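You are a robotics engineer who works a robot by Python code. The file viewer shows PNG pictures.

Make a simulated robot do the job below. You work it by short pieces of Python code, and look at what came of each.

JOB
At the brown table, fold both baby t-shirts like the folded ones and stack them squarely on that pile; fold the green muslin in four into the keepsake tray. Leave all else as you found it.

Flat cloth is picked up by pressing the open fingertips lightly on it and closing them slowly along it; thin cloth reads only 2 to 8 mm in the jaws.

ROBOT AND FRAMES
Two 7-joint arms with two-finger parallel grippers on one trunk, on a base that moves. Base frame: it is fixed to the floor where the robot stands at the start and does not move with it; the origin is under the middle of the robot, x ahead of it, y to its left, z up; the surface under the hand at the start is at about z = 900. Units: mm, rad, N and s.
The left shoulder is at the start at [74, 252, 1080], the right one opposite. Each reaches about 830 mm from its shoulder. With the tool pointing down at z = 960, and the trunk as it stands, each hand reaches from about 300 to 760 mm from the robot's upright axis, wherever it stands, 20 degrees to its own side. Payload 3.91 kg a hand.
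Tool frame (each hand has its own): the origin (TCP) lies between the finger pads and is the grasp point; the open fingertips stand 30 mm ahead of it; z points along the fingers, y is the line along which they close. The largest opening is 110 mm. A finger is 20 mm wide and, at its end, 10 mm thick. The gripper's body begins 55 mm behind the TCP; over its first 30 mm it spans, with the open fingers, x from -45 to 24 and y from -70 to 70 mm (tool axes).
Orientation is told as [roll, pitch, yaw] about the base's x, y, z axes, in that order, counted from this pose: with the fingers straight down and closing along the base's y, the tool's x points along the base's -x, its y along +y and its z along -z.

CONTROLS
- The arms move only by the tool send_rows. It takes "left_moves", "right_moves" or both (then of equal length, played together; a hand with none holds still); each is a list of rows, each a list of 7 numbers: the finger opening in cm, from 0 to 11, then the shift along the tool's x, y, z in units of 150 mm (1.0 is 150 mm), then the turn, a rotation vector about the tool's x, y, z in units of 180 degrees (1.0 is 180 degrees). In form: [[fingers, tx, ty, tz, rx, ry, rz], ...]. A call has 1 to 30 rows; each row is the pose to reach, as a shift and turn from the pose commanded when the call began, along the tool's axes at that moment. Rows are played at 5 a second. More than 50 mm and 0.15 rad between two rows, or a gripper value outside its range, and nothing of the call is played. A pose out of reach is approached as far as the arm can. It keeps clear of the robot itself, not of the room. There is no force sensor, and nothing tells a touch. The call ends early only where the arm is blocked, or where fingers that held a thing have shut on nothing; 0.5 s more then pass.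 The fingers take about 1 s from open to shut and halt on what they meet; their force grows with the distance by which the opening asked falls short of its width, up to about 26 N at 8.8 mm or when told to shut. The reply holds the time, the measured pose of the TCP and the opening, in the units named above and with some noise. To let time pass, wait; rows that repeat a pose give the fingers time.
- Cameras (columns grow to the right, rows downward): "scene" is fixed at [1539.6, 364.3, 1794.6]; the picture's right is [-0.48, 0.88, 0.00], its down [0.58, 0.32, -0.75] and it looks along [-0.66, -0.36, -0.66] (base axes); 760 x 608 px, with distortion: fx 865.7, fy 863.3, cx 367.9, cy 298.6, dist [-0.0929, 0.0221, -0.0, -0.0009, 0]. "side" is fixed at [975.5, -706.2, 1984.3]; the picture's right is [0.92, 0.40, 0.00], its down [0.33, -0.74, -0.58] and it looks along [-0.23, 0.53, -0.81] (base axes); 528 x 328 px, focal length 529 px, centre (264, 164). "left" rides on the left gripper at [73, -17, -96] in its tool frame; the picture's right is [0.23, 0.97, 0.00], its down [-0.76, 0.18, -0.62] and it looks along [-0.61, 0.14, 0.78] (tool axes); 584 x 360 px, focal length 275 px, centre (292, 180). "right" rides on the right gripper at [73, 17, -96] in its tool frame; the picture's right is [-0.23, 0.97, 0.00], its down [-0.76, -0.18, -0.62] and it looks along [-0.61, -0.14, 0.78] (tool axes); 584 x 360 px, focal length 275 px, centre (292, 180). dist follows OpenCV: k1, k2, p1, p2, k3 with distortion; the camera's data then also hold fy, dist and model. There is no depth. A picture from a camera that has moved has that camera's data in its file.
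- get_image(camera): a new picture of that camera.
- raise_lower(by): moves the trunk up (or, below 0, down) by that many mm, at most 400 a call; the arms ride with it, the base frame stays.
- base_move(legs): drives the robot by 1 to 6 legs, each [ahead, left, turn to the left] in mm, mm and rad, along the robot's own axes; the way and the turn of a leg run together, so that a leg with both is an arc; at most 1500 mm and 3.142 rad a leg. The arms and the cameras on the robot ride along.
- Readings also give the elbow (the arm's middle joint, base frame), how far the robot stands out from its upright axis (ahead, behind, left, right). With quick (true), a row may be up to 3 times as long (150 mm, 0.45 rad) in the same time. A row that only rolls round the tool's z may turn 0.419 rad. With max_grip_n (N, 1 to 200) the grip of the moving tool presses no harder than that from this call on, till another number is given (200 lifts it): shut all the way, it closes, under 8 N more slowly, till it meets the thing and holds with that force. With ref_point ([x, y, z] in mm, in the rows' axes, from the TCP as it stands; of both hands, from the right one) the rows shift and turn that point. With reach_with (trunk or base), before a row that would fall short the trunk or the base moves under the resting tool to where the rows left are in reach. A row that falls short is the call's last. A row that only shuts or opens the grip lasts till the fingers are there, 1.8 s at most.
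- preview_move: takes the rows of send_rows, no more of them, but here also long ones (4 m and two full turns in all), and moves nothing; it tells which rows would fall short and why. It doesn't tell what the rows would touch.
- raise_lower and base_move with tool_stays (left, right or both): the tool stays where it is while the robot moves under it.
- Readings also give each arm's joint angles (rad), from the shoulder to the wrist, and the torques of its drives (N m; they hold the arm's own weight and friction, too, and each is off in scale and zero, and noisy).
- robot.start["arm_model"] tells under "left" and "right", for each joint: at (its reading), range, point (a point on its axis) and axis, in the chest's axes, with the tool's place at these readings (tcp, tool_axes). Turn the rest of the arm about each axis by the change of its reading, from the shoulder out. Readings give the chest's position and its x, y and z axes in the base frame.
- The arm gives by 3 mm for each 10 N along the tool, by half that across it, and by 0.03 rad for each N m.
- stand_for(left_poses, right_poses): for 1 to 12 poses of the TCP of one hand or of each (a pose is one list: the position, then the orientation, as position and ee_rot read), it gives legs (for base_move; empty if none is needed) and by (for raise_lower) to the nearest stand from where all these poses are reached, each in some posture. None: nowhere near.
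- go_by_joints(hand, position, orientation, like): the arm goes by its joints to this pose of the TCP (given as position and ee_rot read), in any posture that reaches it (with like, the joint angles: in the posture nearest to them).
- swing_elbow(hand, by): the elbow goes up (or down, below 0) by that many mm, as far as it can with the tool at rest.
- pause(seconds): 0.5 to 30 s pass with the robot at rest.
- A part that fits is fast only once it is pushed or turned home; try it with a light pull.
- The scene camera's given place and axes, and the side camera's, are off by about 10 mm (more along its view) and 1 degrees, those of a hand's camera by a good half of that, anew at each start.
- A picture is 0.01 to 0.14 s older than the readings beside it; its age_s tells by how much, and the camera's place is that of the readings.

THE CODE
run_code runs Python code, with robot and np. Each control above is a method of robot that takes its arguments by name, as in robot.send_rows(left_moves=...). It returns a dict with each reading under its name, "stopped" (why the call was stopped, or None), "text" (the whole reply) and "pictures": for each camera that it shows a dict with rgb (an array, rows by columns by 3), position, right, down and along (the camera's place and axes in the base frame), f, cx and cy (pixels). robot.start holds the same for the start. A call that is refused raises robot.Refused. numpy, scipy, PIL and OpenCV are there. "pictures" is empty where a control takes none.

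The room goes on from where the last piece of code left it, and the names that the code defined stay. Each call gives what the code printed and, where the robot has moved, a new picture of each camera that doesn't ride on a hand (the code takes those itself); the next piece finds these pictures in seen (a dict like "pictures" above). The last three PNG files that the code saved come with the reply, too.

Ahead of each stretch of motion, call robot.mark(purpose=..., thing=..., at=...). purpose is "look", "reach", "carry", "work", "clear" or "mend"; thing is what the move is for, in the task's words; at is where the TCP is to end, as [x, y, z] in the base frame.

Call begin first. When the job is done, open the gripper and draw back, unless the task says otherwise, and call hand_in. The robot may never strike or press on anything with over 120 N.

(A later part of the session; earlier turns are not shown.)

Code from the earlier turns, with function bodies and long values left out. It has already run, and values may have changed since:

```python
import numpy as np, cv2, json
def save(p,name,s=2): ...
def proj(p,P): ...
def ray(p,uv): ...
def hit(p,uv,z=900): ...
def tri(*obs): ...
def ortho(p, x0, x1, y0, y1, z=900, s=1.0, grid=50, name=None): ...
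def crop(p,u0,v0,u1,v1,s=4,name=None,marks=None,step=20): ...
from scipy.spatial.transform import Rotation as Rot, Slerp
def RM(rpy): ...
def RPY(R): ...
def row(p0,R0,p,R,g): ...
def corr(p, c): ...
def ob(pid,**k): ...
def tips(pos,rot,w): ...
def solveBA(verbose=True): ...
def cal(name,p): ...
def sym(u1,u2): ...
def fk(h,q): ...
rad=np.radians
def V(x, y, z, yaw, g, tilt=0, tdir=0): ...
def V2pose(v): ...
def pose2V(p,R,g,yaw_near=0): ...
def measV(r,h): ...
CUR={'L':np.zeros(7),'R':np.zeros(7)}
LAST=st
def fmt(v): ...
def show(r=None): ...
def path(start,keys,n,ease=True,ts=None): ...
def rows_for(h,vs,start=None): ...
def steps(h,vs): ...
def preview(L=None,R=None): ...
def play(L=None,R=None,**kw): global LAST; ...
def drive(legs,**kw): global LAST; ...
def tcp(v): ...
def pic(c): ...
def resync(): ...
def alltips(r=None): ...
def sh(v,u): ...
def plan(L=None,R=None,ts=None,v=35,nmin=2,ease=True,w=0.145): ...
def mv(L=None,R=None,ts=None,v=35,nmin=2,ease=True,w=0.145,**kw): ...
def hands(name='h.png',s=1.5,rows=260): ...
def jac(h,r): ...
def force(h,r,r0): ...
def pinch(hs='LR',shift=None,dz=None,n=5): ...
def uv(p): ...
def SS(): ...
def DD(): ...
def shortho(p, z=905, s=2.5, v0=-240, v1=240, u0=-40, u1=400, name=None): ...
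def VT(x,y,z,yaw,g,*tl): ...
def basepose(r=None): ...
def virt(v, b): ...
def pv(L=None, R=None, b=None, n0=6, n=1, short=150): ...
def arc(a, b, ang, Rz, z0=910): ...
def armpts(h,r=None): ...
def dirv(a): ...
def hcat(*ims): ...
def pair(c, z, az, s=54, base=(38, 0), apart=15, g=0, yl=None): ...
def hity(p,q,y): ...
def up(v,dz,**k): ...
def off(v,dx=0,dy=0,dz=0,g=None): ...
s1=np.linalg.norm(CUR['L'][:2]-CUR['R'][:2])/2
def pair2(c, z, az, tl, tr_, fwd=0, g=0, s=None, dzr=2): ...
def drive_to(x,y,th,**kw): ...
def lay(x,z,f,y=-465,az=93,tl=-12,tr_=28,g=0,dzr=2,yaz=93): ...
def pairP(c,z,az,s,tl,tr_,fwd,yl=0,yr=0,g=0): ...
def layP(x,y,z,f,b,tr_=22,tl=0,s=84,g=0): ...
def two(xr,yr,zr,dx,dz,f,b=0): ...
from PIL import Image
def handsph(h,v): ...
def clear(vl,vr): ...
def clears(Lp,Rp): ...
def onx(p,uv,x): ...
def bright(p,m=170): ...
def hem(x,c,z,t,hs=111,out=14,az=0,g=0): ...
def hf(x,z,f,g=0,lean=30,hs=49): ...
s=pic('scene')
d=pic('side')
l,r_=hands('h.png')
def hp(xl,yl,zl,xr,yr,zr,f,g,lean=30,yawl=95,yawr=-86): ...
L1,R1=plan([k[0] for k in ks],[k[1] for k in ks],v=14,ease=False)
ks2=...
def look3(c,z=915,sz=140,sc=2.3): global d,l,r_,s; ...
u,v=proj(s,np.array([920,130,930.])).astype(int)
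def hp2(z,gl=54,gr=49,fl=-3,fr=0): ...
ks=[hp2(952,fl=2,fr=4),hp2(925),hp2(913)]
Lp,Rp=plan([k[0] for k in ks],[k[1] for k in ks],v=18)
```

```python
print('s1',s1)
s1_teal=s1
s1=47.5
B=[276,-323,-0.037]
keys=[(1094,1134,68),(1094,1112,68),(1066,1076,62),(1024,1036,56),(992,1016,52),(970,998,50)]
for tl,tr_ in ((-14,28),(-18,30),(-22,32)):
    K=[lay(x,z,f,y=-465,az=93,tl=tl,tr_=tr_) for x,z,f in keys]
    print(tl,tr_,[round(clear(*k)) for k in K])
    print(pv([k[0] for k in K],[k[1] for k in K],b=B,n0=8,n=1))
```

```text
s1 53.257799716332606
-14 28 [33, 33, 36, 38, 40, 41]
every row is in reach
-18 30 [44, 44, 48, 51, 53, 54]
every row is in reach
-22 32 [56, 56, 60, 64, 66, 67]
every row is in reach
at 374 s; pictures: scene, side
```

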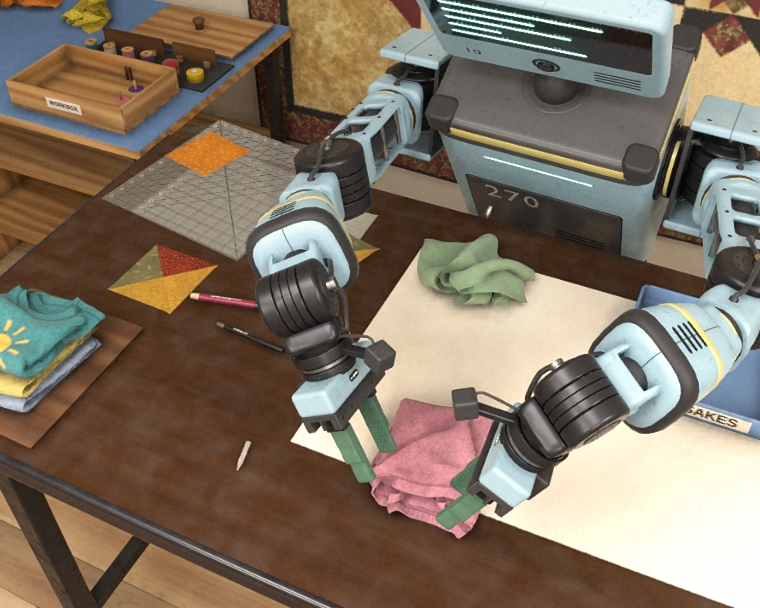

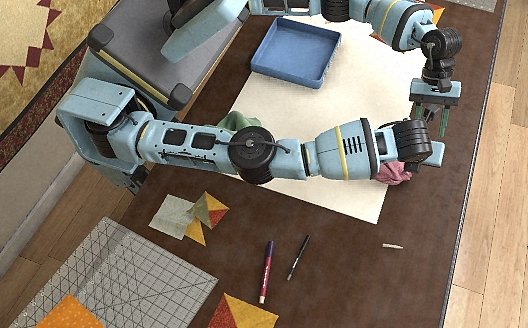

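```python
def lay2(x,z,f,y=-465,az=92,tl=30,tr_=30,g=0,hs=47.5,dzr=0):
    dd=dirv(az)*hs
    return VT(x+dd[0],y+dd[1],z,az,g,(tl,az+180),(f,az-90)),VT(x-dd[0],y-dd[1],z+dzr,az-180,g,(tr_,az),(f,az-90))
for tl,tr_ in ((30,30),(34,26),(36,28),(26,34),(34,34)):
    K=[lay2(x,z,f,tl=tl,tr_=tr_) for x,z,f in keys]
    print(tl,tr_,[round(clear(*k)) for k in K])
    print(pv([k[0] for k in K],[k[1] for k in K],b=B,n0=8,n=1,short=300))
```

```text
30 30 [12, 12, 17, 21, 24, 25]
every row is in reach
34 26 [13, 13, 17, 21, 24, 25]
every row is in reach
36 28 [22, 22, 27, 31, 34, 35]
every row is in reach
26 34 [13, 13, 17, 21, 24, 25]
every row is in reach
34 34 [32, 32, 37, 42, 45, 46]
every row is in reach
at 374 s; pictures: scene, side
```

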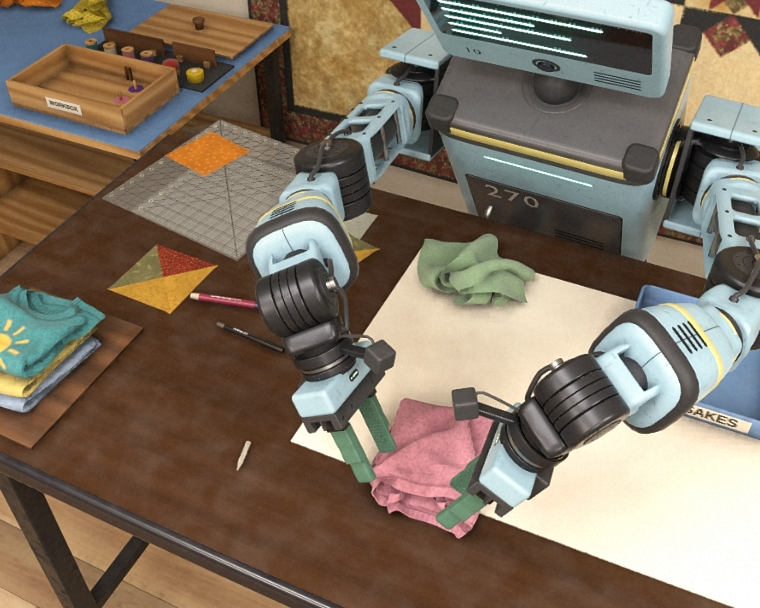

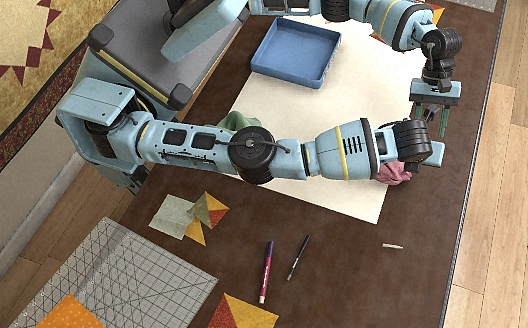

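```python
def rotV(v,Rw,tip=None):
    # turn pose v by world rotation Rw about its fingertip point; optionally put the tip elsewhere
    p,R=V2pose(v); t=np.array(v[:3]) if tip is None else np.array(tip,float)
    R2=Rw@R; p2=t+Rw@(p-v[:3]); return pose2V(p2,R2,v[6],v[5])
def lay3(x,z,f,y=-465,az=92,tl=30,tr_=30,g=0,hs=47.5,dzr=0):
    dd=dirv(az)*hs; Rw=Rot.from_rotvec(-rad(f)*np.array([*dirv(az),0])).as_matrix()
    a=VT(x+dd[0],y+dd[1],z,az,g,(tl,az+180)); b=VT(x-dd[0],y-dd[1],z+dzr,az-180,g,(tr_,az))
    return rotV(a,Rw),rotV(b,Rw)
print([fmt(v) for v in lay3(1094,1100,60)], V2pose(lay3(1094,1100,60)[0])[1][:,2])
for tl,tr_ in ((30,30),(28,28),(32,26)):
    K=[lay3(x,z,f,tl=tl,tr_=tr_) for x,z,f in keys]
    print(tl,tr_,[round(clear(*k)) for k in K])
    print(pv([k[0] for k in K],[k[1] for k in K],b=B,n0=8,n=1,short=300))
```

```text
['tip(1092.3,-417.5,1100.0) yaw 74.4 tilt 64.3@-32 g 0.0', 'tip(1095.7,-512.5,1100.0) yaw -70.4 tilt 64.3@36 g 0.0'] [ 0.76699287 -0.47352079 -0.4330127 ]
30 30 [36, 36, 36, 36, 36, 36]
every row is in reach
28 28 [24, 24, 24, 24, 24, 24]
every row is in reach
32 26 [30, 30, 30, 30, 30, 30]
every row is in reach
at 374 s; pictures: scene, side
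```

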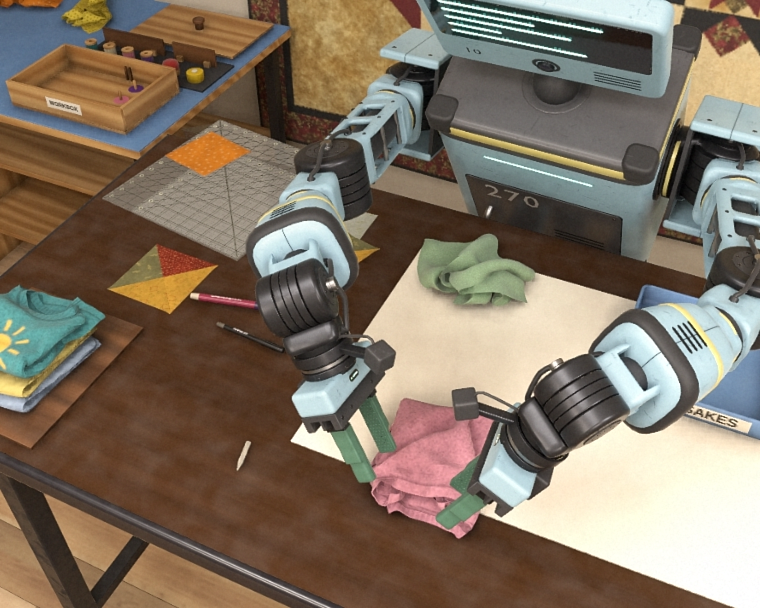

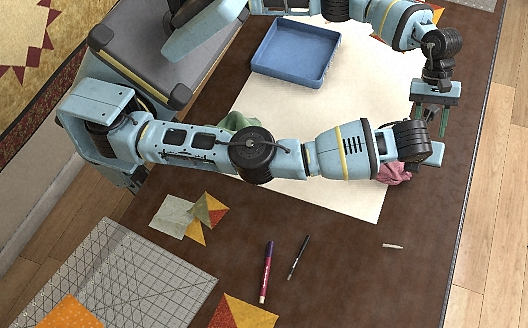

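```python
ks=[hp2(952,fl=2,fr=4),hp2(925),hp2(914)]
Lp,Rp=plan([k[0] for k in ks],[k[1] for k in ks],v=18)
r0=LAST
robot.mark(purpose='reach',thing='folded pink t-shirt',at=tcp(Lp[-1]))
play(Lp,Rp);show()
print(force('L',LAST,r0),force('R',LAST,r0))
s=pic('scene');l,r_=hands('h.png',rows=280)
u,v=proj(s,np.array([960,130,930.])).astype(int)
crop(s,u-100,v-80,u+100,v+80,5,'c.png');
```

```text
t 376.1 stopped None base [303.3, 88.9, 0.003] chest [362.4, 86.3, 1089.1]
  L tip(995.0,186.3,913.8) yaw 94.7 tilt 30.4@-92 g 52.2 err [-0.  -1.7 -2.2] q [2.15, 0.28, -1.54, 0.71, -1.09, 1.41, -1.08] tq [22.71, -0.43, 6.14, 0.34, 0.08, 0.07, -0.05]
  R tip(998.3,94.9,916.7) yaw -85.1 tilt 30.5@93 g 48.4 err [-1.7  1.9  4.7] q [2.14, -0.13, -1.35, 0.22, -1.27, 1.48, -1.32] tq [21.45, 0.88, 3.35, 1.68, 0.57, -0.14, 0.05]
[ 3.8 -1.4  1. ] [1.8 0.1 1.3]
at 376 s; pictures: scene, side, h.png, c.png
```

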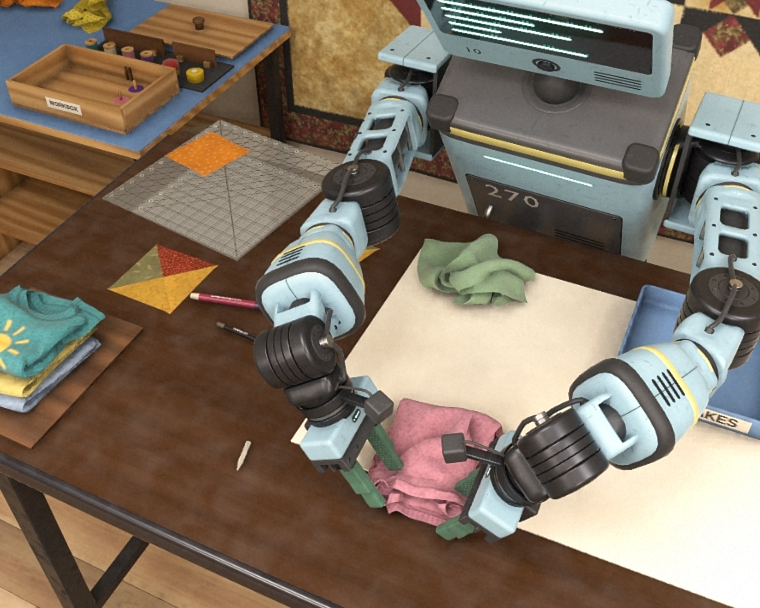

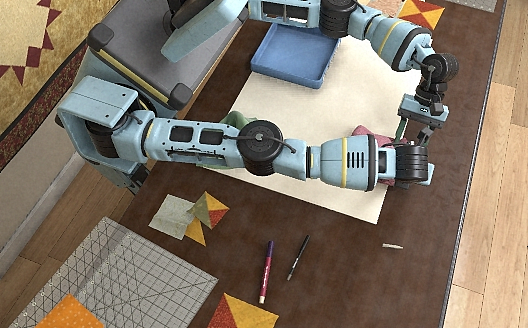

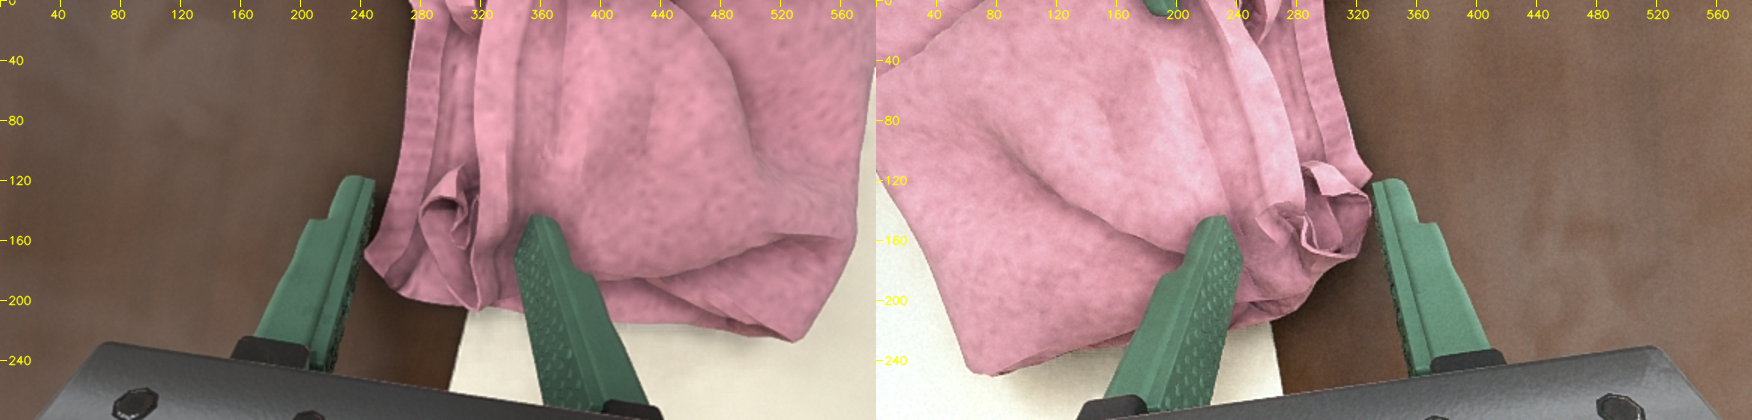

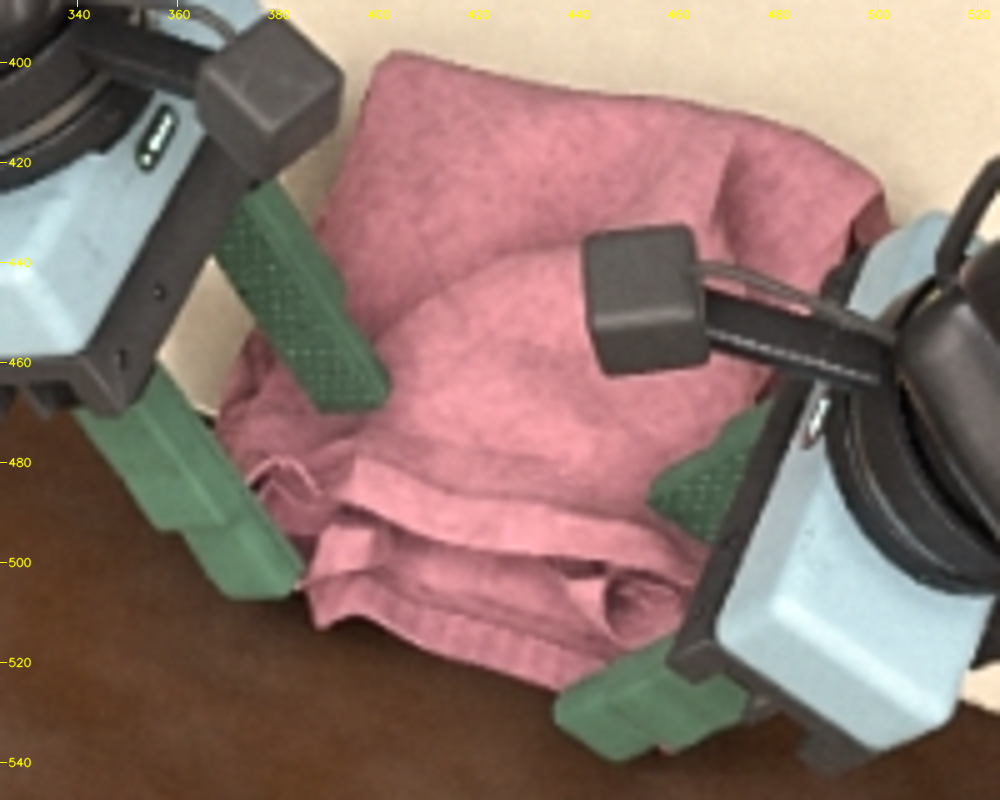

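```python
play([off(CUR['L'],0,0,-5)],[off(CUR['R'],1,0,-8)]);show()
print(force('L',LAST,r0),force('R',LAST,r0))
if max(abs(force('L',LAST,r0)).max(),abs(force('R',LAST,r0)).max())<35:
    pinch('LR',shift={'L':(-14,-1),'R':(-12,-1)},dz={'L':-1,'R':-1},n=7);show()
s=pic('scene');l,r_=hands('h.png',rows=280)
u,v=proj(s,np.array([960,130,930.])).astype(int)
crop(s,u-100,v-80,u+100,v+80,5,'c.png');
```

```text
t 377.5 stopped None base [303.3, 88.9, 0.003] chest [362.1, 86.4, 1089.1]
  L tip(994.6,186.7,912.1) yaw 95.1 tilt 30.5@-92 g 54.9 err [-0.4 -1.3  1.1] q [2.14, 0.27, -1.54, 0.7, -1.09, 1.42, -1.08] tq [19.56, -0.96, 3.45, 0.43, -0.39, 0.41, -0.09]
  R tip(998.0,95.0,916.8) yaw -85.1 tilt 30.6@93 g 48.4 err [-3.   2.  12.8] q [2.13, -0.12, -1.35, 0.25, -1.27, 1.48, -1.3] tq [21.61, 0.06, 3.55, 1.68, 0.58, -0.09, 0.03]
[ 4.4 -1.2  6.8] [ 2.  -0.8  1.1]
t 379.7 stopped None base [303.3, 88.9, 0.003] chest [362.2, 86.4, 1088.8]
  L tip(982.9,185.4,913.4) yaw 94.8 tilt 30.9@-91 g 8.1 err [ 1.9 -1.6  3.4] q [2.14, 0.34, -1.54, 0.85, -1.1, 1.36, -1.02] tq [16.86, -0.96, 2.81, 1.25, -0.41, 1.15, -0.03]
  R tip(986.6,93.5,915.7) yaw -85.2 tilt 30.6@93 g 5.0 err [-2.4  1.5 12.7] q [2.1, 0.04, -1.36, 0.58, -1.28, 1.42, -1.13] tq [21.45, 0.68, 5.62, 1.85, 0.64, -0.12, 0.08]
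at 380 s; pictures: scene, side, h.png, c.png
```

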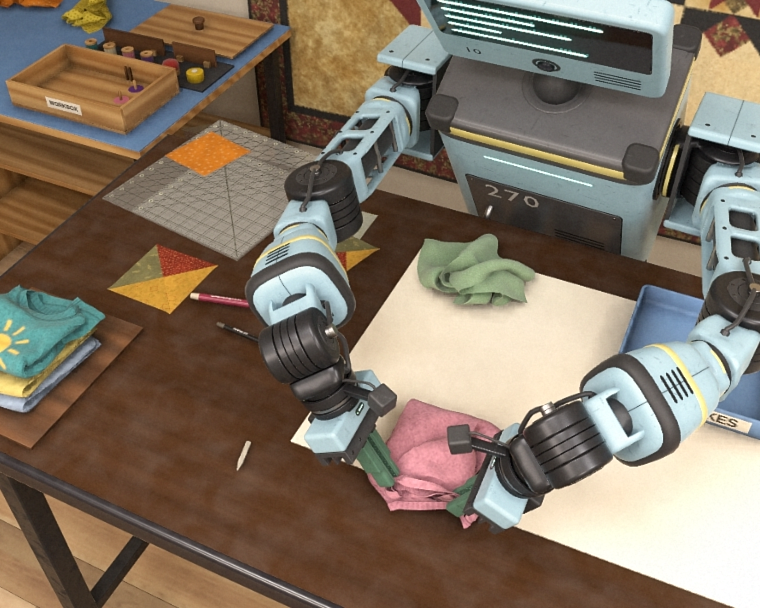

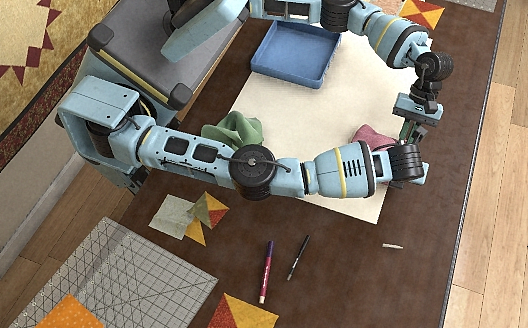

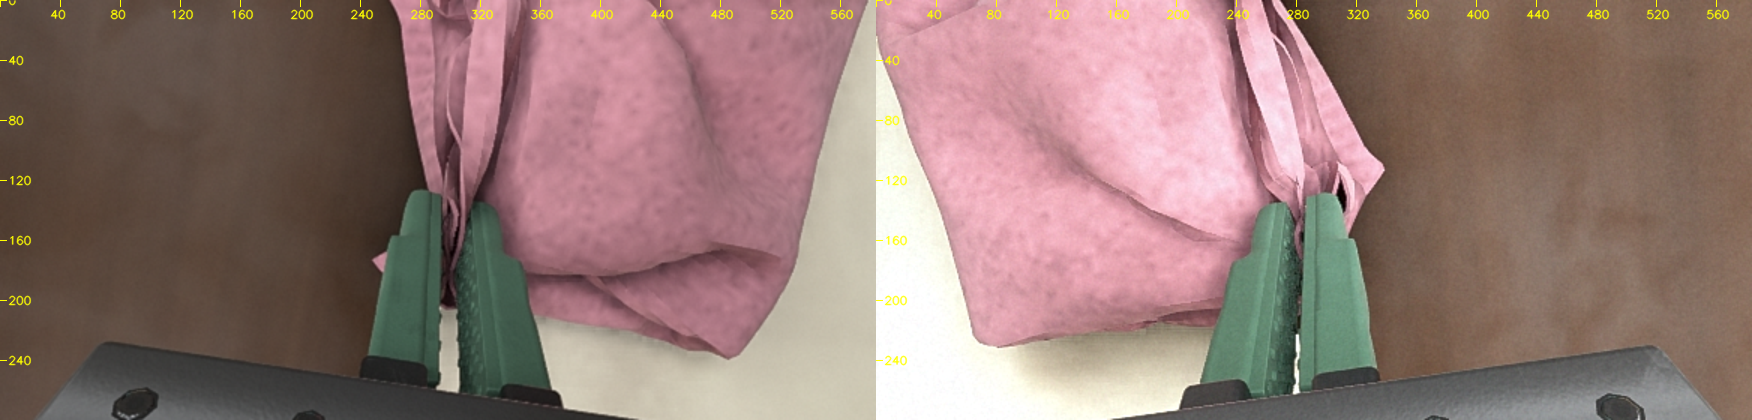

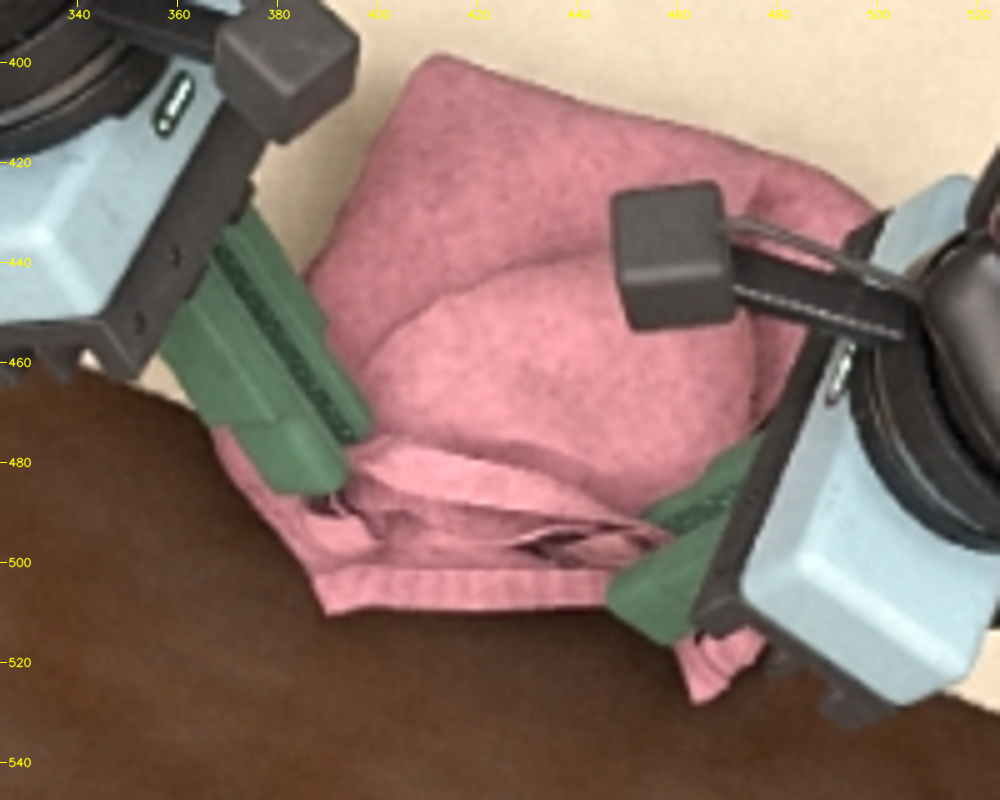

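```python
Image.fromarray(hcat(*[ortho(p,920,1050,40,170,z=906,s=5,grid=10) for p in (s,r_)])).save('o.png')
```

```text
at 380 s; pictures: o.png
```

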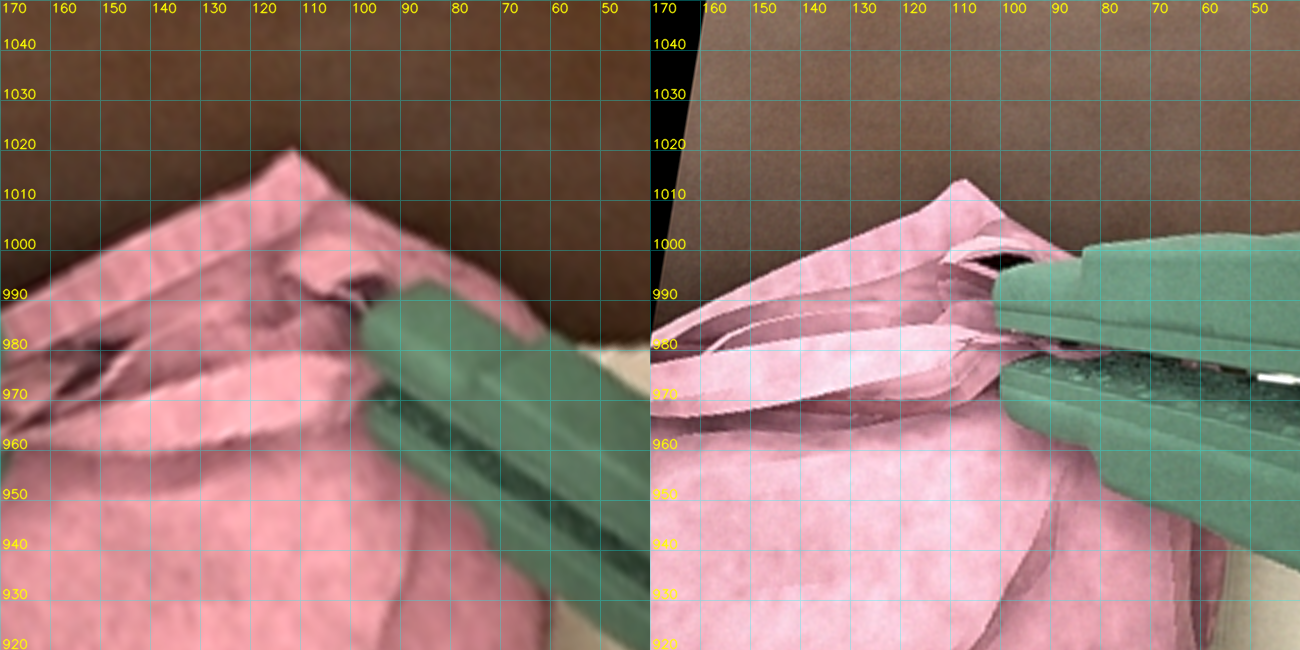

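```python
CUR['R']=measV(LAST,'R'); CUR['R'][6]=0
def rp(x,z,g): return VT(x,93,z,-86,g,(30.5,94),(1.5,4))
Rp=[rp(989,917,14),rp(992,918,26),rp(994.5,918,34),rp(994.5,912,34),rp(994.5,906,34)]
if preview(None,Rp):
    robot.mark(purpose='mend',thing='folded pink t-shirt: take all layers in the right hand',at=tcp(Rp[-1]))
    r0=LAST
    play(None,Rp);show(); print(force('R',LAST,r0))
    s=pic('scene');l,r_=hands('h.png',rows=280)
    u,v=proj(s,np.array([960,130,930.])).astype(int)
    crop(s,u-100,v-80,u+100,v+80,5,'c.png');
```

```text
R max step [6.    0.016]
every row is in reach
t 381.0 stopped None base [303.3, 88.9, 0.003] chest [361.2, 86.4, 1089.0]
  L tip(982.2,185.3,913.5) yaw 94.8 tilt 30.9@-91 g 8.1 err [ 1.2 -1.7  3.5] q [2.14, 0.34, -1.54, 0.86, -1.1, 1.36, -1.02] tq [17.3, -1.37, 3.67, 1.66, -0.34, 1.04, 0.02]
  R tip(993.5,93.3,910.5) yaw -86.0 tilt 30.8@92 g 33.7 err [-1.   0.3  4.5] q [2.1, -0.01, -1.36, 0.48, -1.28, 1.42, -1.18] tq [17.33, 0.19, 3.65, 1.16, -0.07, 0.08, -0.1]
[-1.1 -0.9  7.2]
at 381 s; pictures: scene, side, h.png, c.png
```

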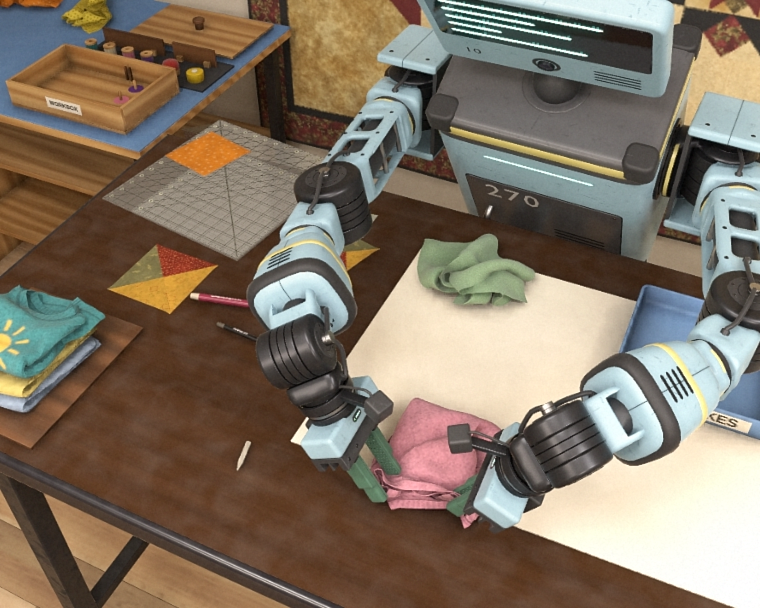

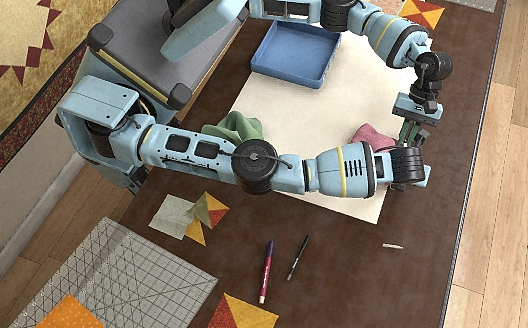

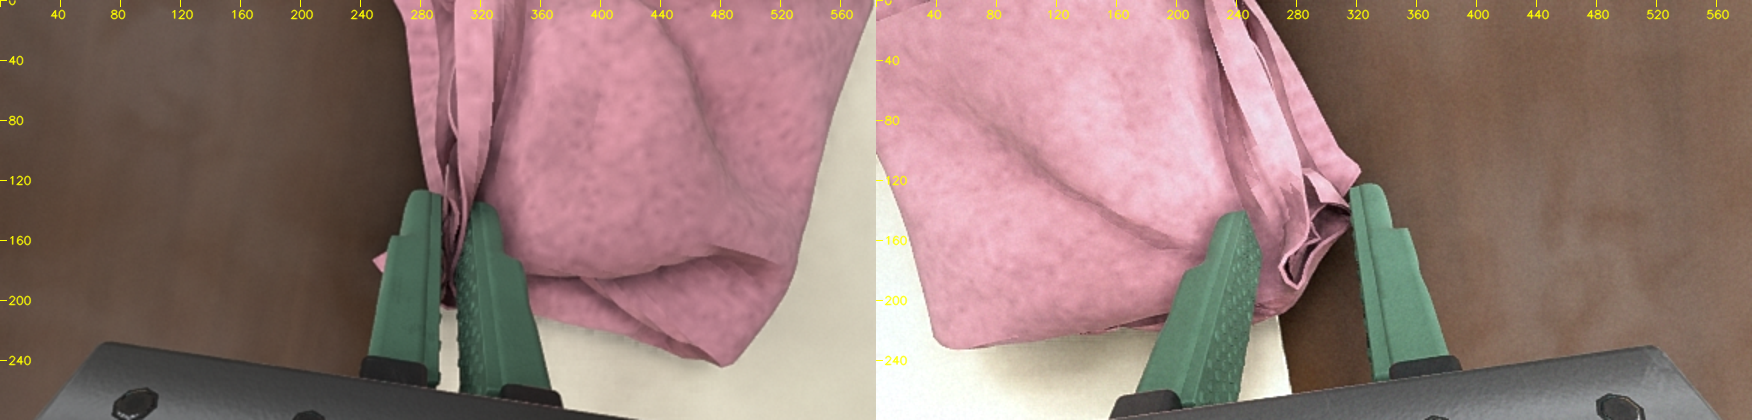

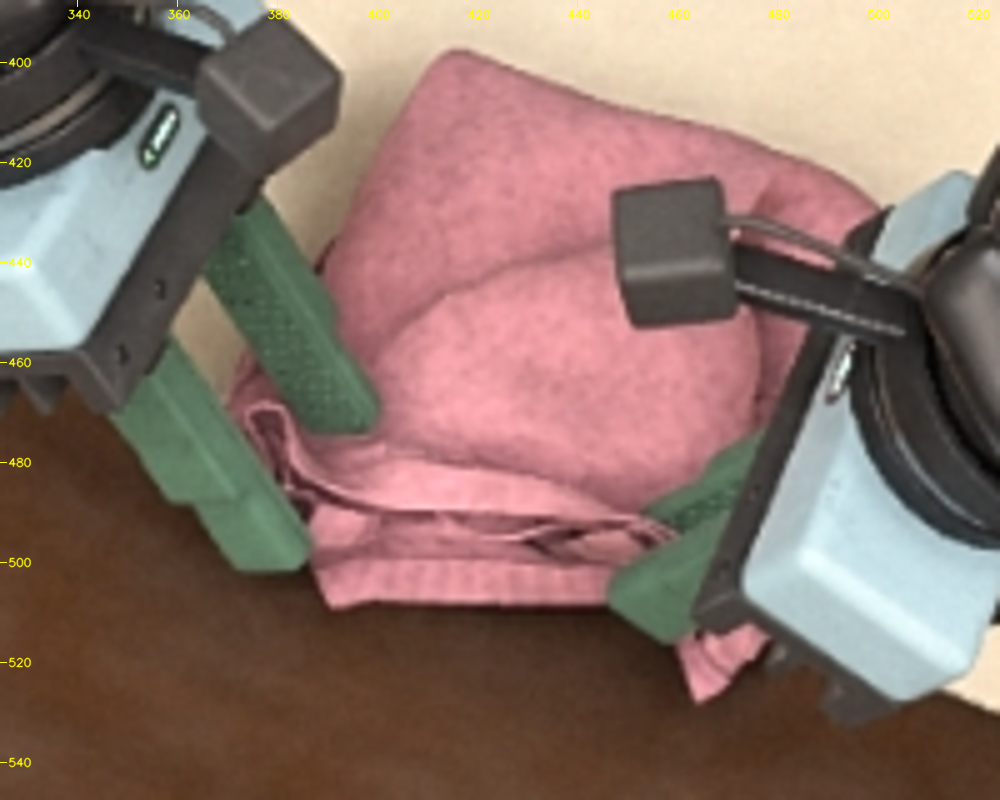

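```python
pinch('R',shift={'R':(-8,-0.5)},dz={'R':0},n=5);show()
s=pic('scene');l,r_=hands('h.png',rows=280)
u,v=proj(s,np.array([960,130,930.])).astype(int)
crop(s,u-100,v-80,u+100,v+80,5,'c.png');
```

```text
t 383.6 stopped None base [303.3, 88.9, 0.003] chest [361.5, 86.5, 1088.9]
  L tip(982.1,185.3,913.5) yaw 94.7 tilt 30.9@-91 g 8.1 err [ 1.1 -1.7  3.5] q [2.14, 0.34, -1.54, 0.86, -1.1, 1.37, -1.02] tq [16.76, -1.82, 3.72, 0.83, -0.58, 0.84, -0.03]
  R tip(986.9,93.2,910.0) yaw -86.2 tilt 30.9@91 g 4.9 err [0.4 0.7 4. ] q [2.09, 0.06, -1.36, 0.62, -1.29, 1.39, -1.1] tq [16.58, 0.76, 4.15, 1.53, -0.07, 0.38, 0.0]
at 384 s; pictures: scene, side, h.png, c.png
```

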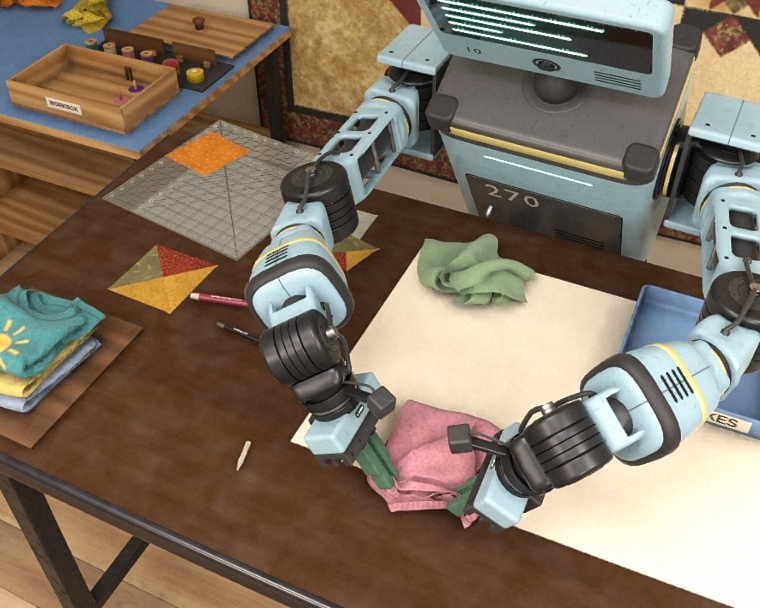

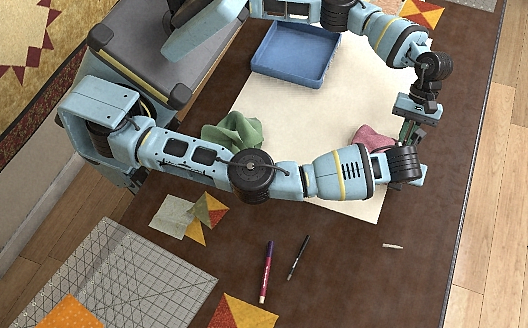

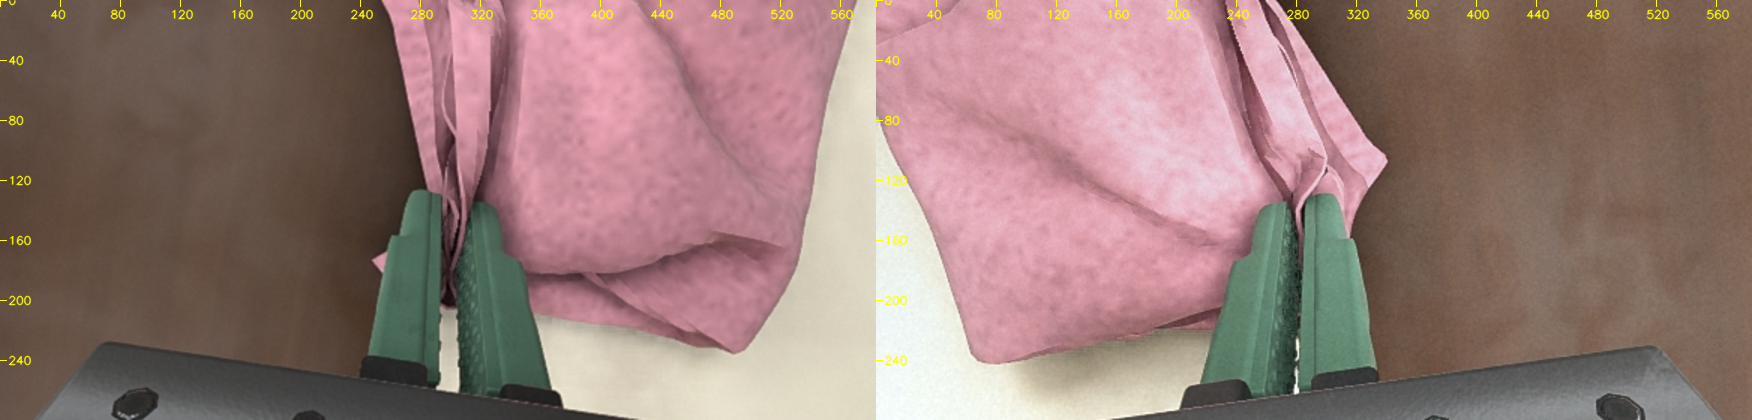

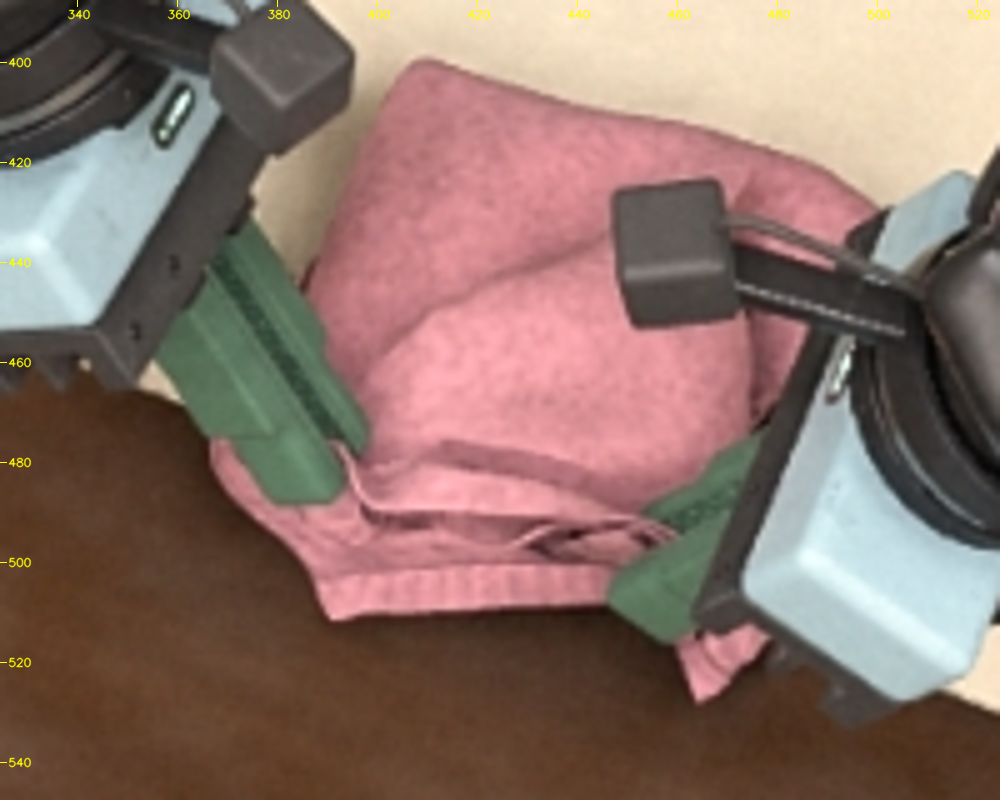

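```python
def rp2(x,y,z,g,yaw,f=0): return VT(x,y,z,yaw,g,(30.5,94),(f,4))
Rp=[rp2(988,93,915,12,-88,1.5),rp2(990,92,922,24,-93,1.5),rp2(992,90,925,34,-100,1),rp2(993,88.5,922,36,-106,0.5),rp2(993,88.5,914,36,-106,0),rp2(993,88.5,908,36,-106,0)]
print([clear(CUR['L'],v) for v in Rp])
print(preview(None,Rp))
p,R=V2pose(Rp[-1])
for sy in (-1,1):
    for sx in (-1,1): print((p+30*R[:,2]+sy*18*R[:,1]+sx*10*R[:,0]).round(1))
```

```text
[38.0, 41.0, 48.0, 54.0, 54.0, 54.0]
R max step [9.138 0.125]
every row is in reach
True
[972.9  84.3 906.4]
[978.6 100.9 915.9]
[1007.4   76.1  900.1]
[1013.1   92.7  909.6]
at 384 s; pictures: scene, side
```

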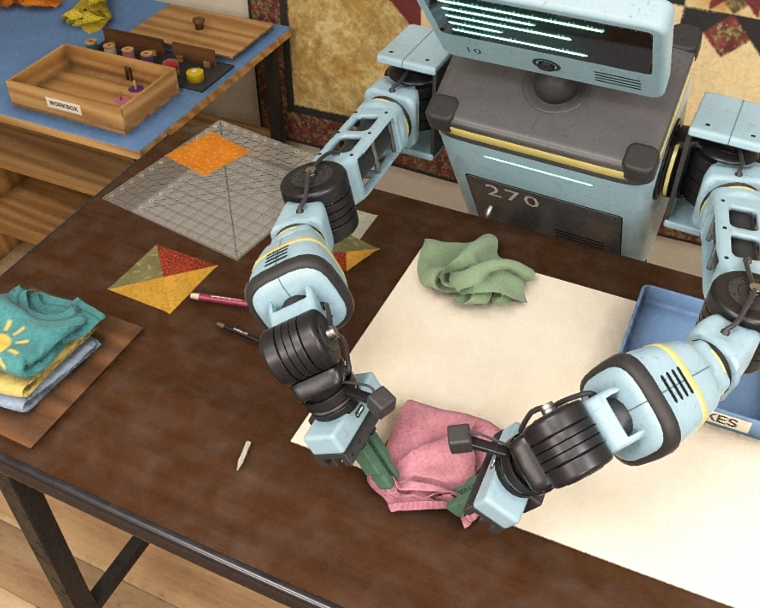

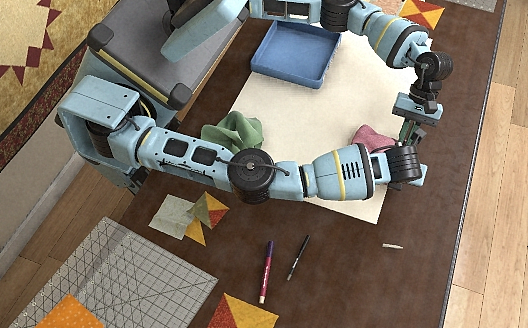

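```python
robot.mark(purpose='mend',thing='folded pink t-shirt: take all layers in the right hand',at=tcp(Rp[-1]))
play(None,Rp);show(); print(force('R',LAST,r0))
s=pic('scene');l,r_=hands('h.png',rows=280)
u,v=proj(s,np.array([960,130,930.])).astype(int)
crop(s,u-100,v-80,u+100,v+80,5,'c.png');
```

```text
t 385.9 stopped None base [303.3, 88.9, 0.003] chest [361.7, 86.5, 1088.9]
  L tip(982.1,185.2,913.4) yaw 94.8 tilt 30.9@-91 g 8.1 err [ 1.1 -1.8  3.4] q [2.14, 0.34, -1.54, 0.86, -1.1, 1.37, -1.02] tq [16.99, -1.45, 3.76, 0.56, -0.65, 0.78, 0.03]
  R tip(992.9,88.8,907.8) yaw -106.1 tilt 30.3@94 g 37.1 err [-0.1  0.3 -0.2] q [2.1, -0.03, -1.37, 0.42, -1.26, 1.45, -0.86] tq [20.8, 0.15, 4.6, 1.3, 0.5, -0.16, 0.03]
[-1.2 -0.7  1.8]
at 386 s; pictures: scene, side, h.png, c.png
```

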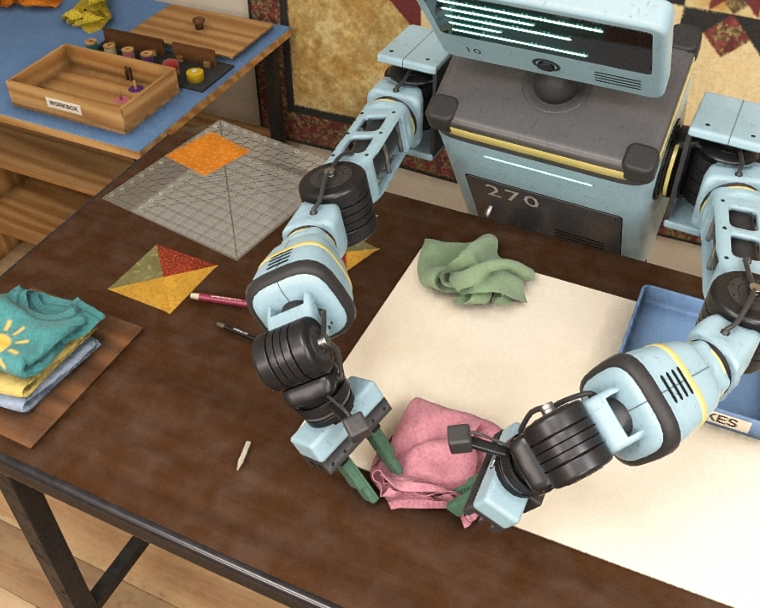

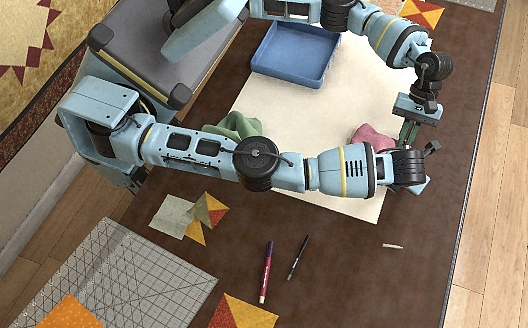

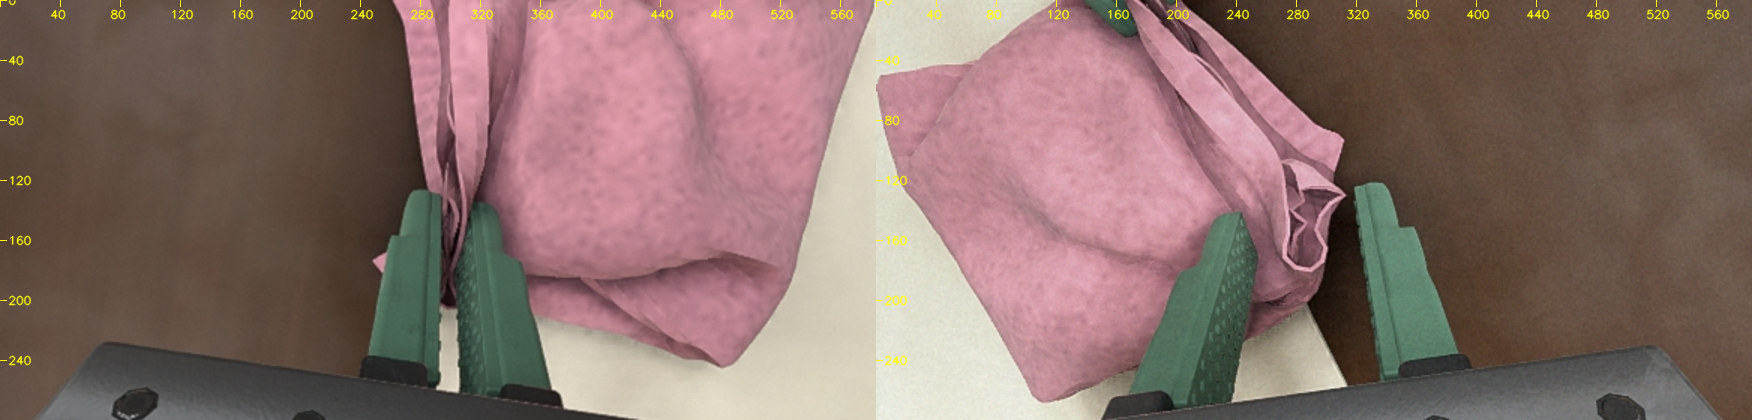

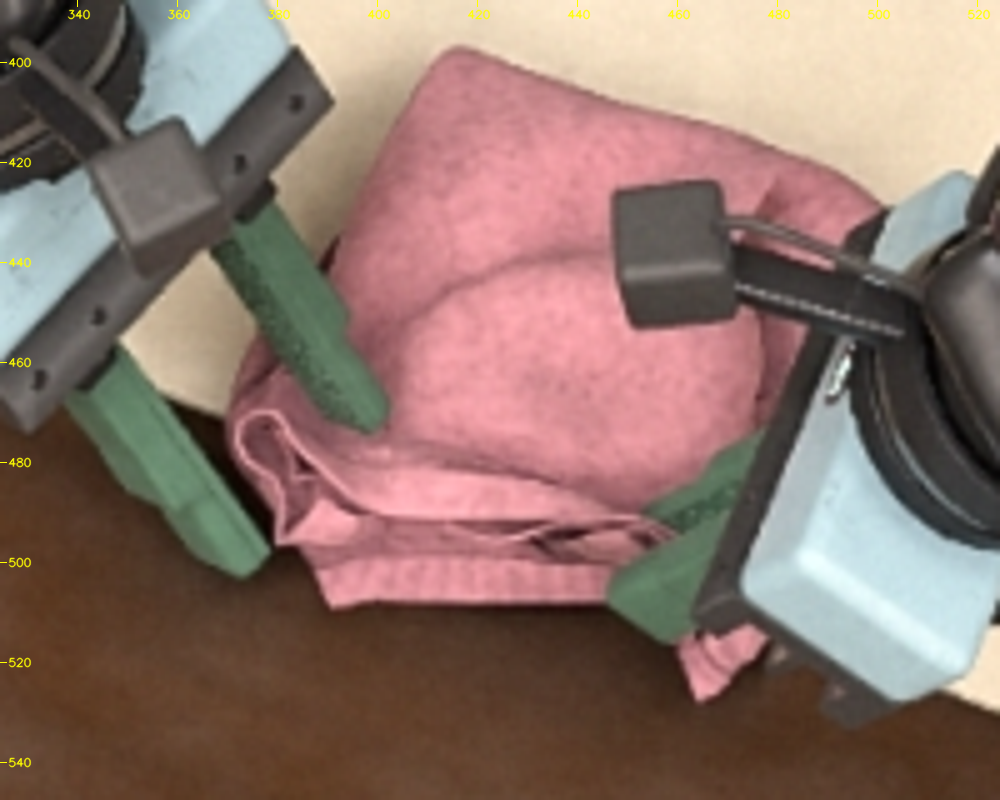

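```python
play(None,[off(CUR['R'],0,0,-4.5)]);show(); print(force('R',LAST,r0))
pinch('R',shift={'R':(-11,3)},dz={'R':-3},n=5);show(); print(force('R',LAST,r0))
s=pic('scene');l,r_=hands('h.png',rows=280)
u,v=proj(s,np.array([960,130,930.])).astype(int)
crop(s,u-100,v-80,u+100,v+80,5,'c.png');
```

```text
t 386.4 stopped None base [303.3, 88.9, 0.003] chest [361.4, 86.4, 1089.0]
  L tip(981.9,185.2,913.5) yaw 94.7 tilt 30.9@-91 g 8.1 err [ 0.9 -1.8  3.5] q [2.14, 0.34, -1.54, 0.86, -1.1, 1.37, -1.02] tq [16.25, -1.2, 3.35, 0.53, -0.51, 0.66, -0.03]
  R tip(992.5,88.8,906.8) yaw -106.0 tilt 30.4@94 g 37.2 err [-0.5  0.3  3.3] q [2.1, -0.03, -1.37, 0.42, -1.26, 1.45, -0.86] tq [18.13, 0.49, 4.22, 1.04, 0.16, -0.16, -0.06]
[-1.8 -0.7  6. ]
t 388.2 stopped None base [303.4, 88.9, 0.003] chest [361.2, 86.4, 1089.0]
  L tip(981.7,185.2,913.5) yaw 94.7 tilt 30.9@-91 g 8.1 err [ 0.7 -1.8  3.5] q [2.14, 0.34, -1.54, 0.86, -1.1, 1.37, -1.02] tq [17.06, -1.01, 3.66, 1.46, -0.42, 0.76, 0.01]
  R tip(983.5,91.8,908.1) yaw -105.9 tilt 31.1@93 g 6.4 err [1.5 0.3 7.6] q [2.09, 0.05, -1.37, 0.61, -1.27, 1.41, -0.77] tq [12.19, -1.06, 1.79, 1.75, -0.26, 1.23, 0.03]
[ 3.6 -1.3 14.5]
at 388 s; pictures: scene, side, h.png, c.png
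```

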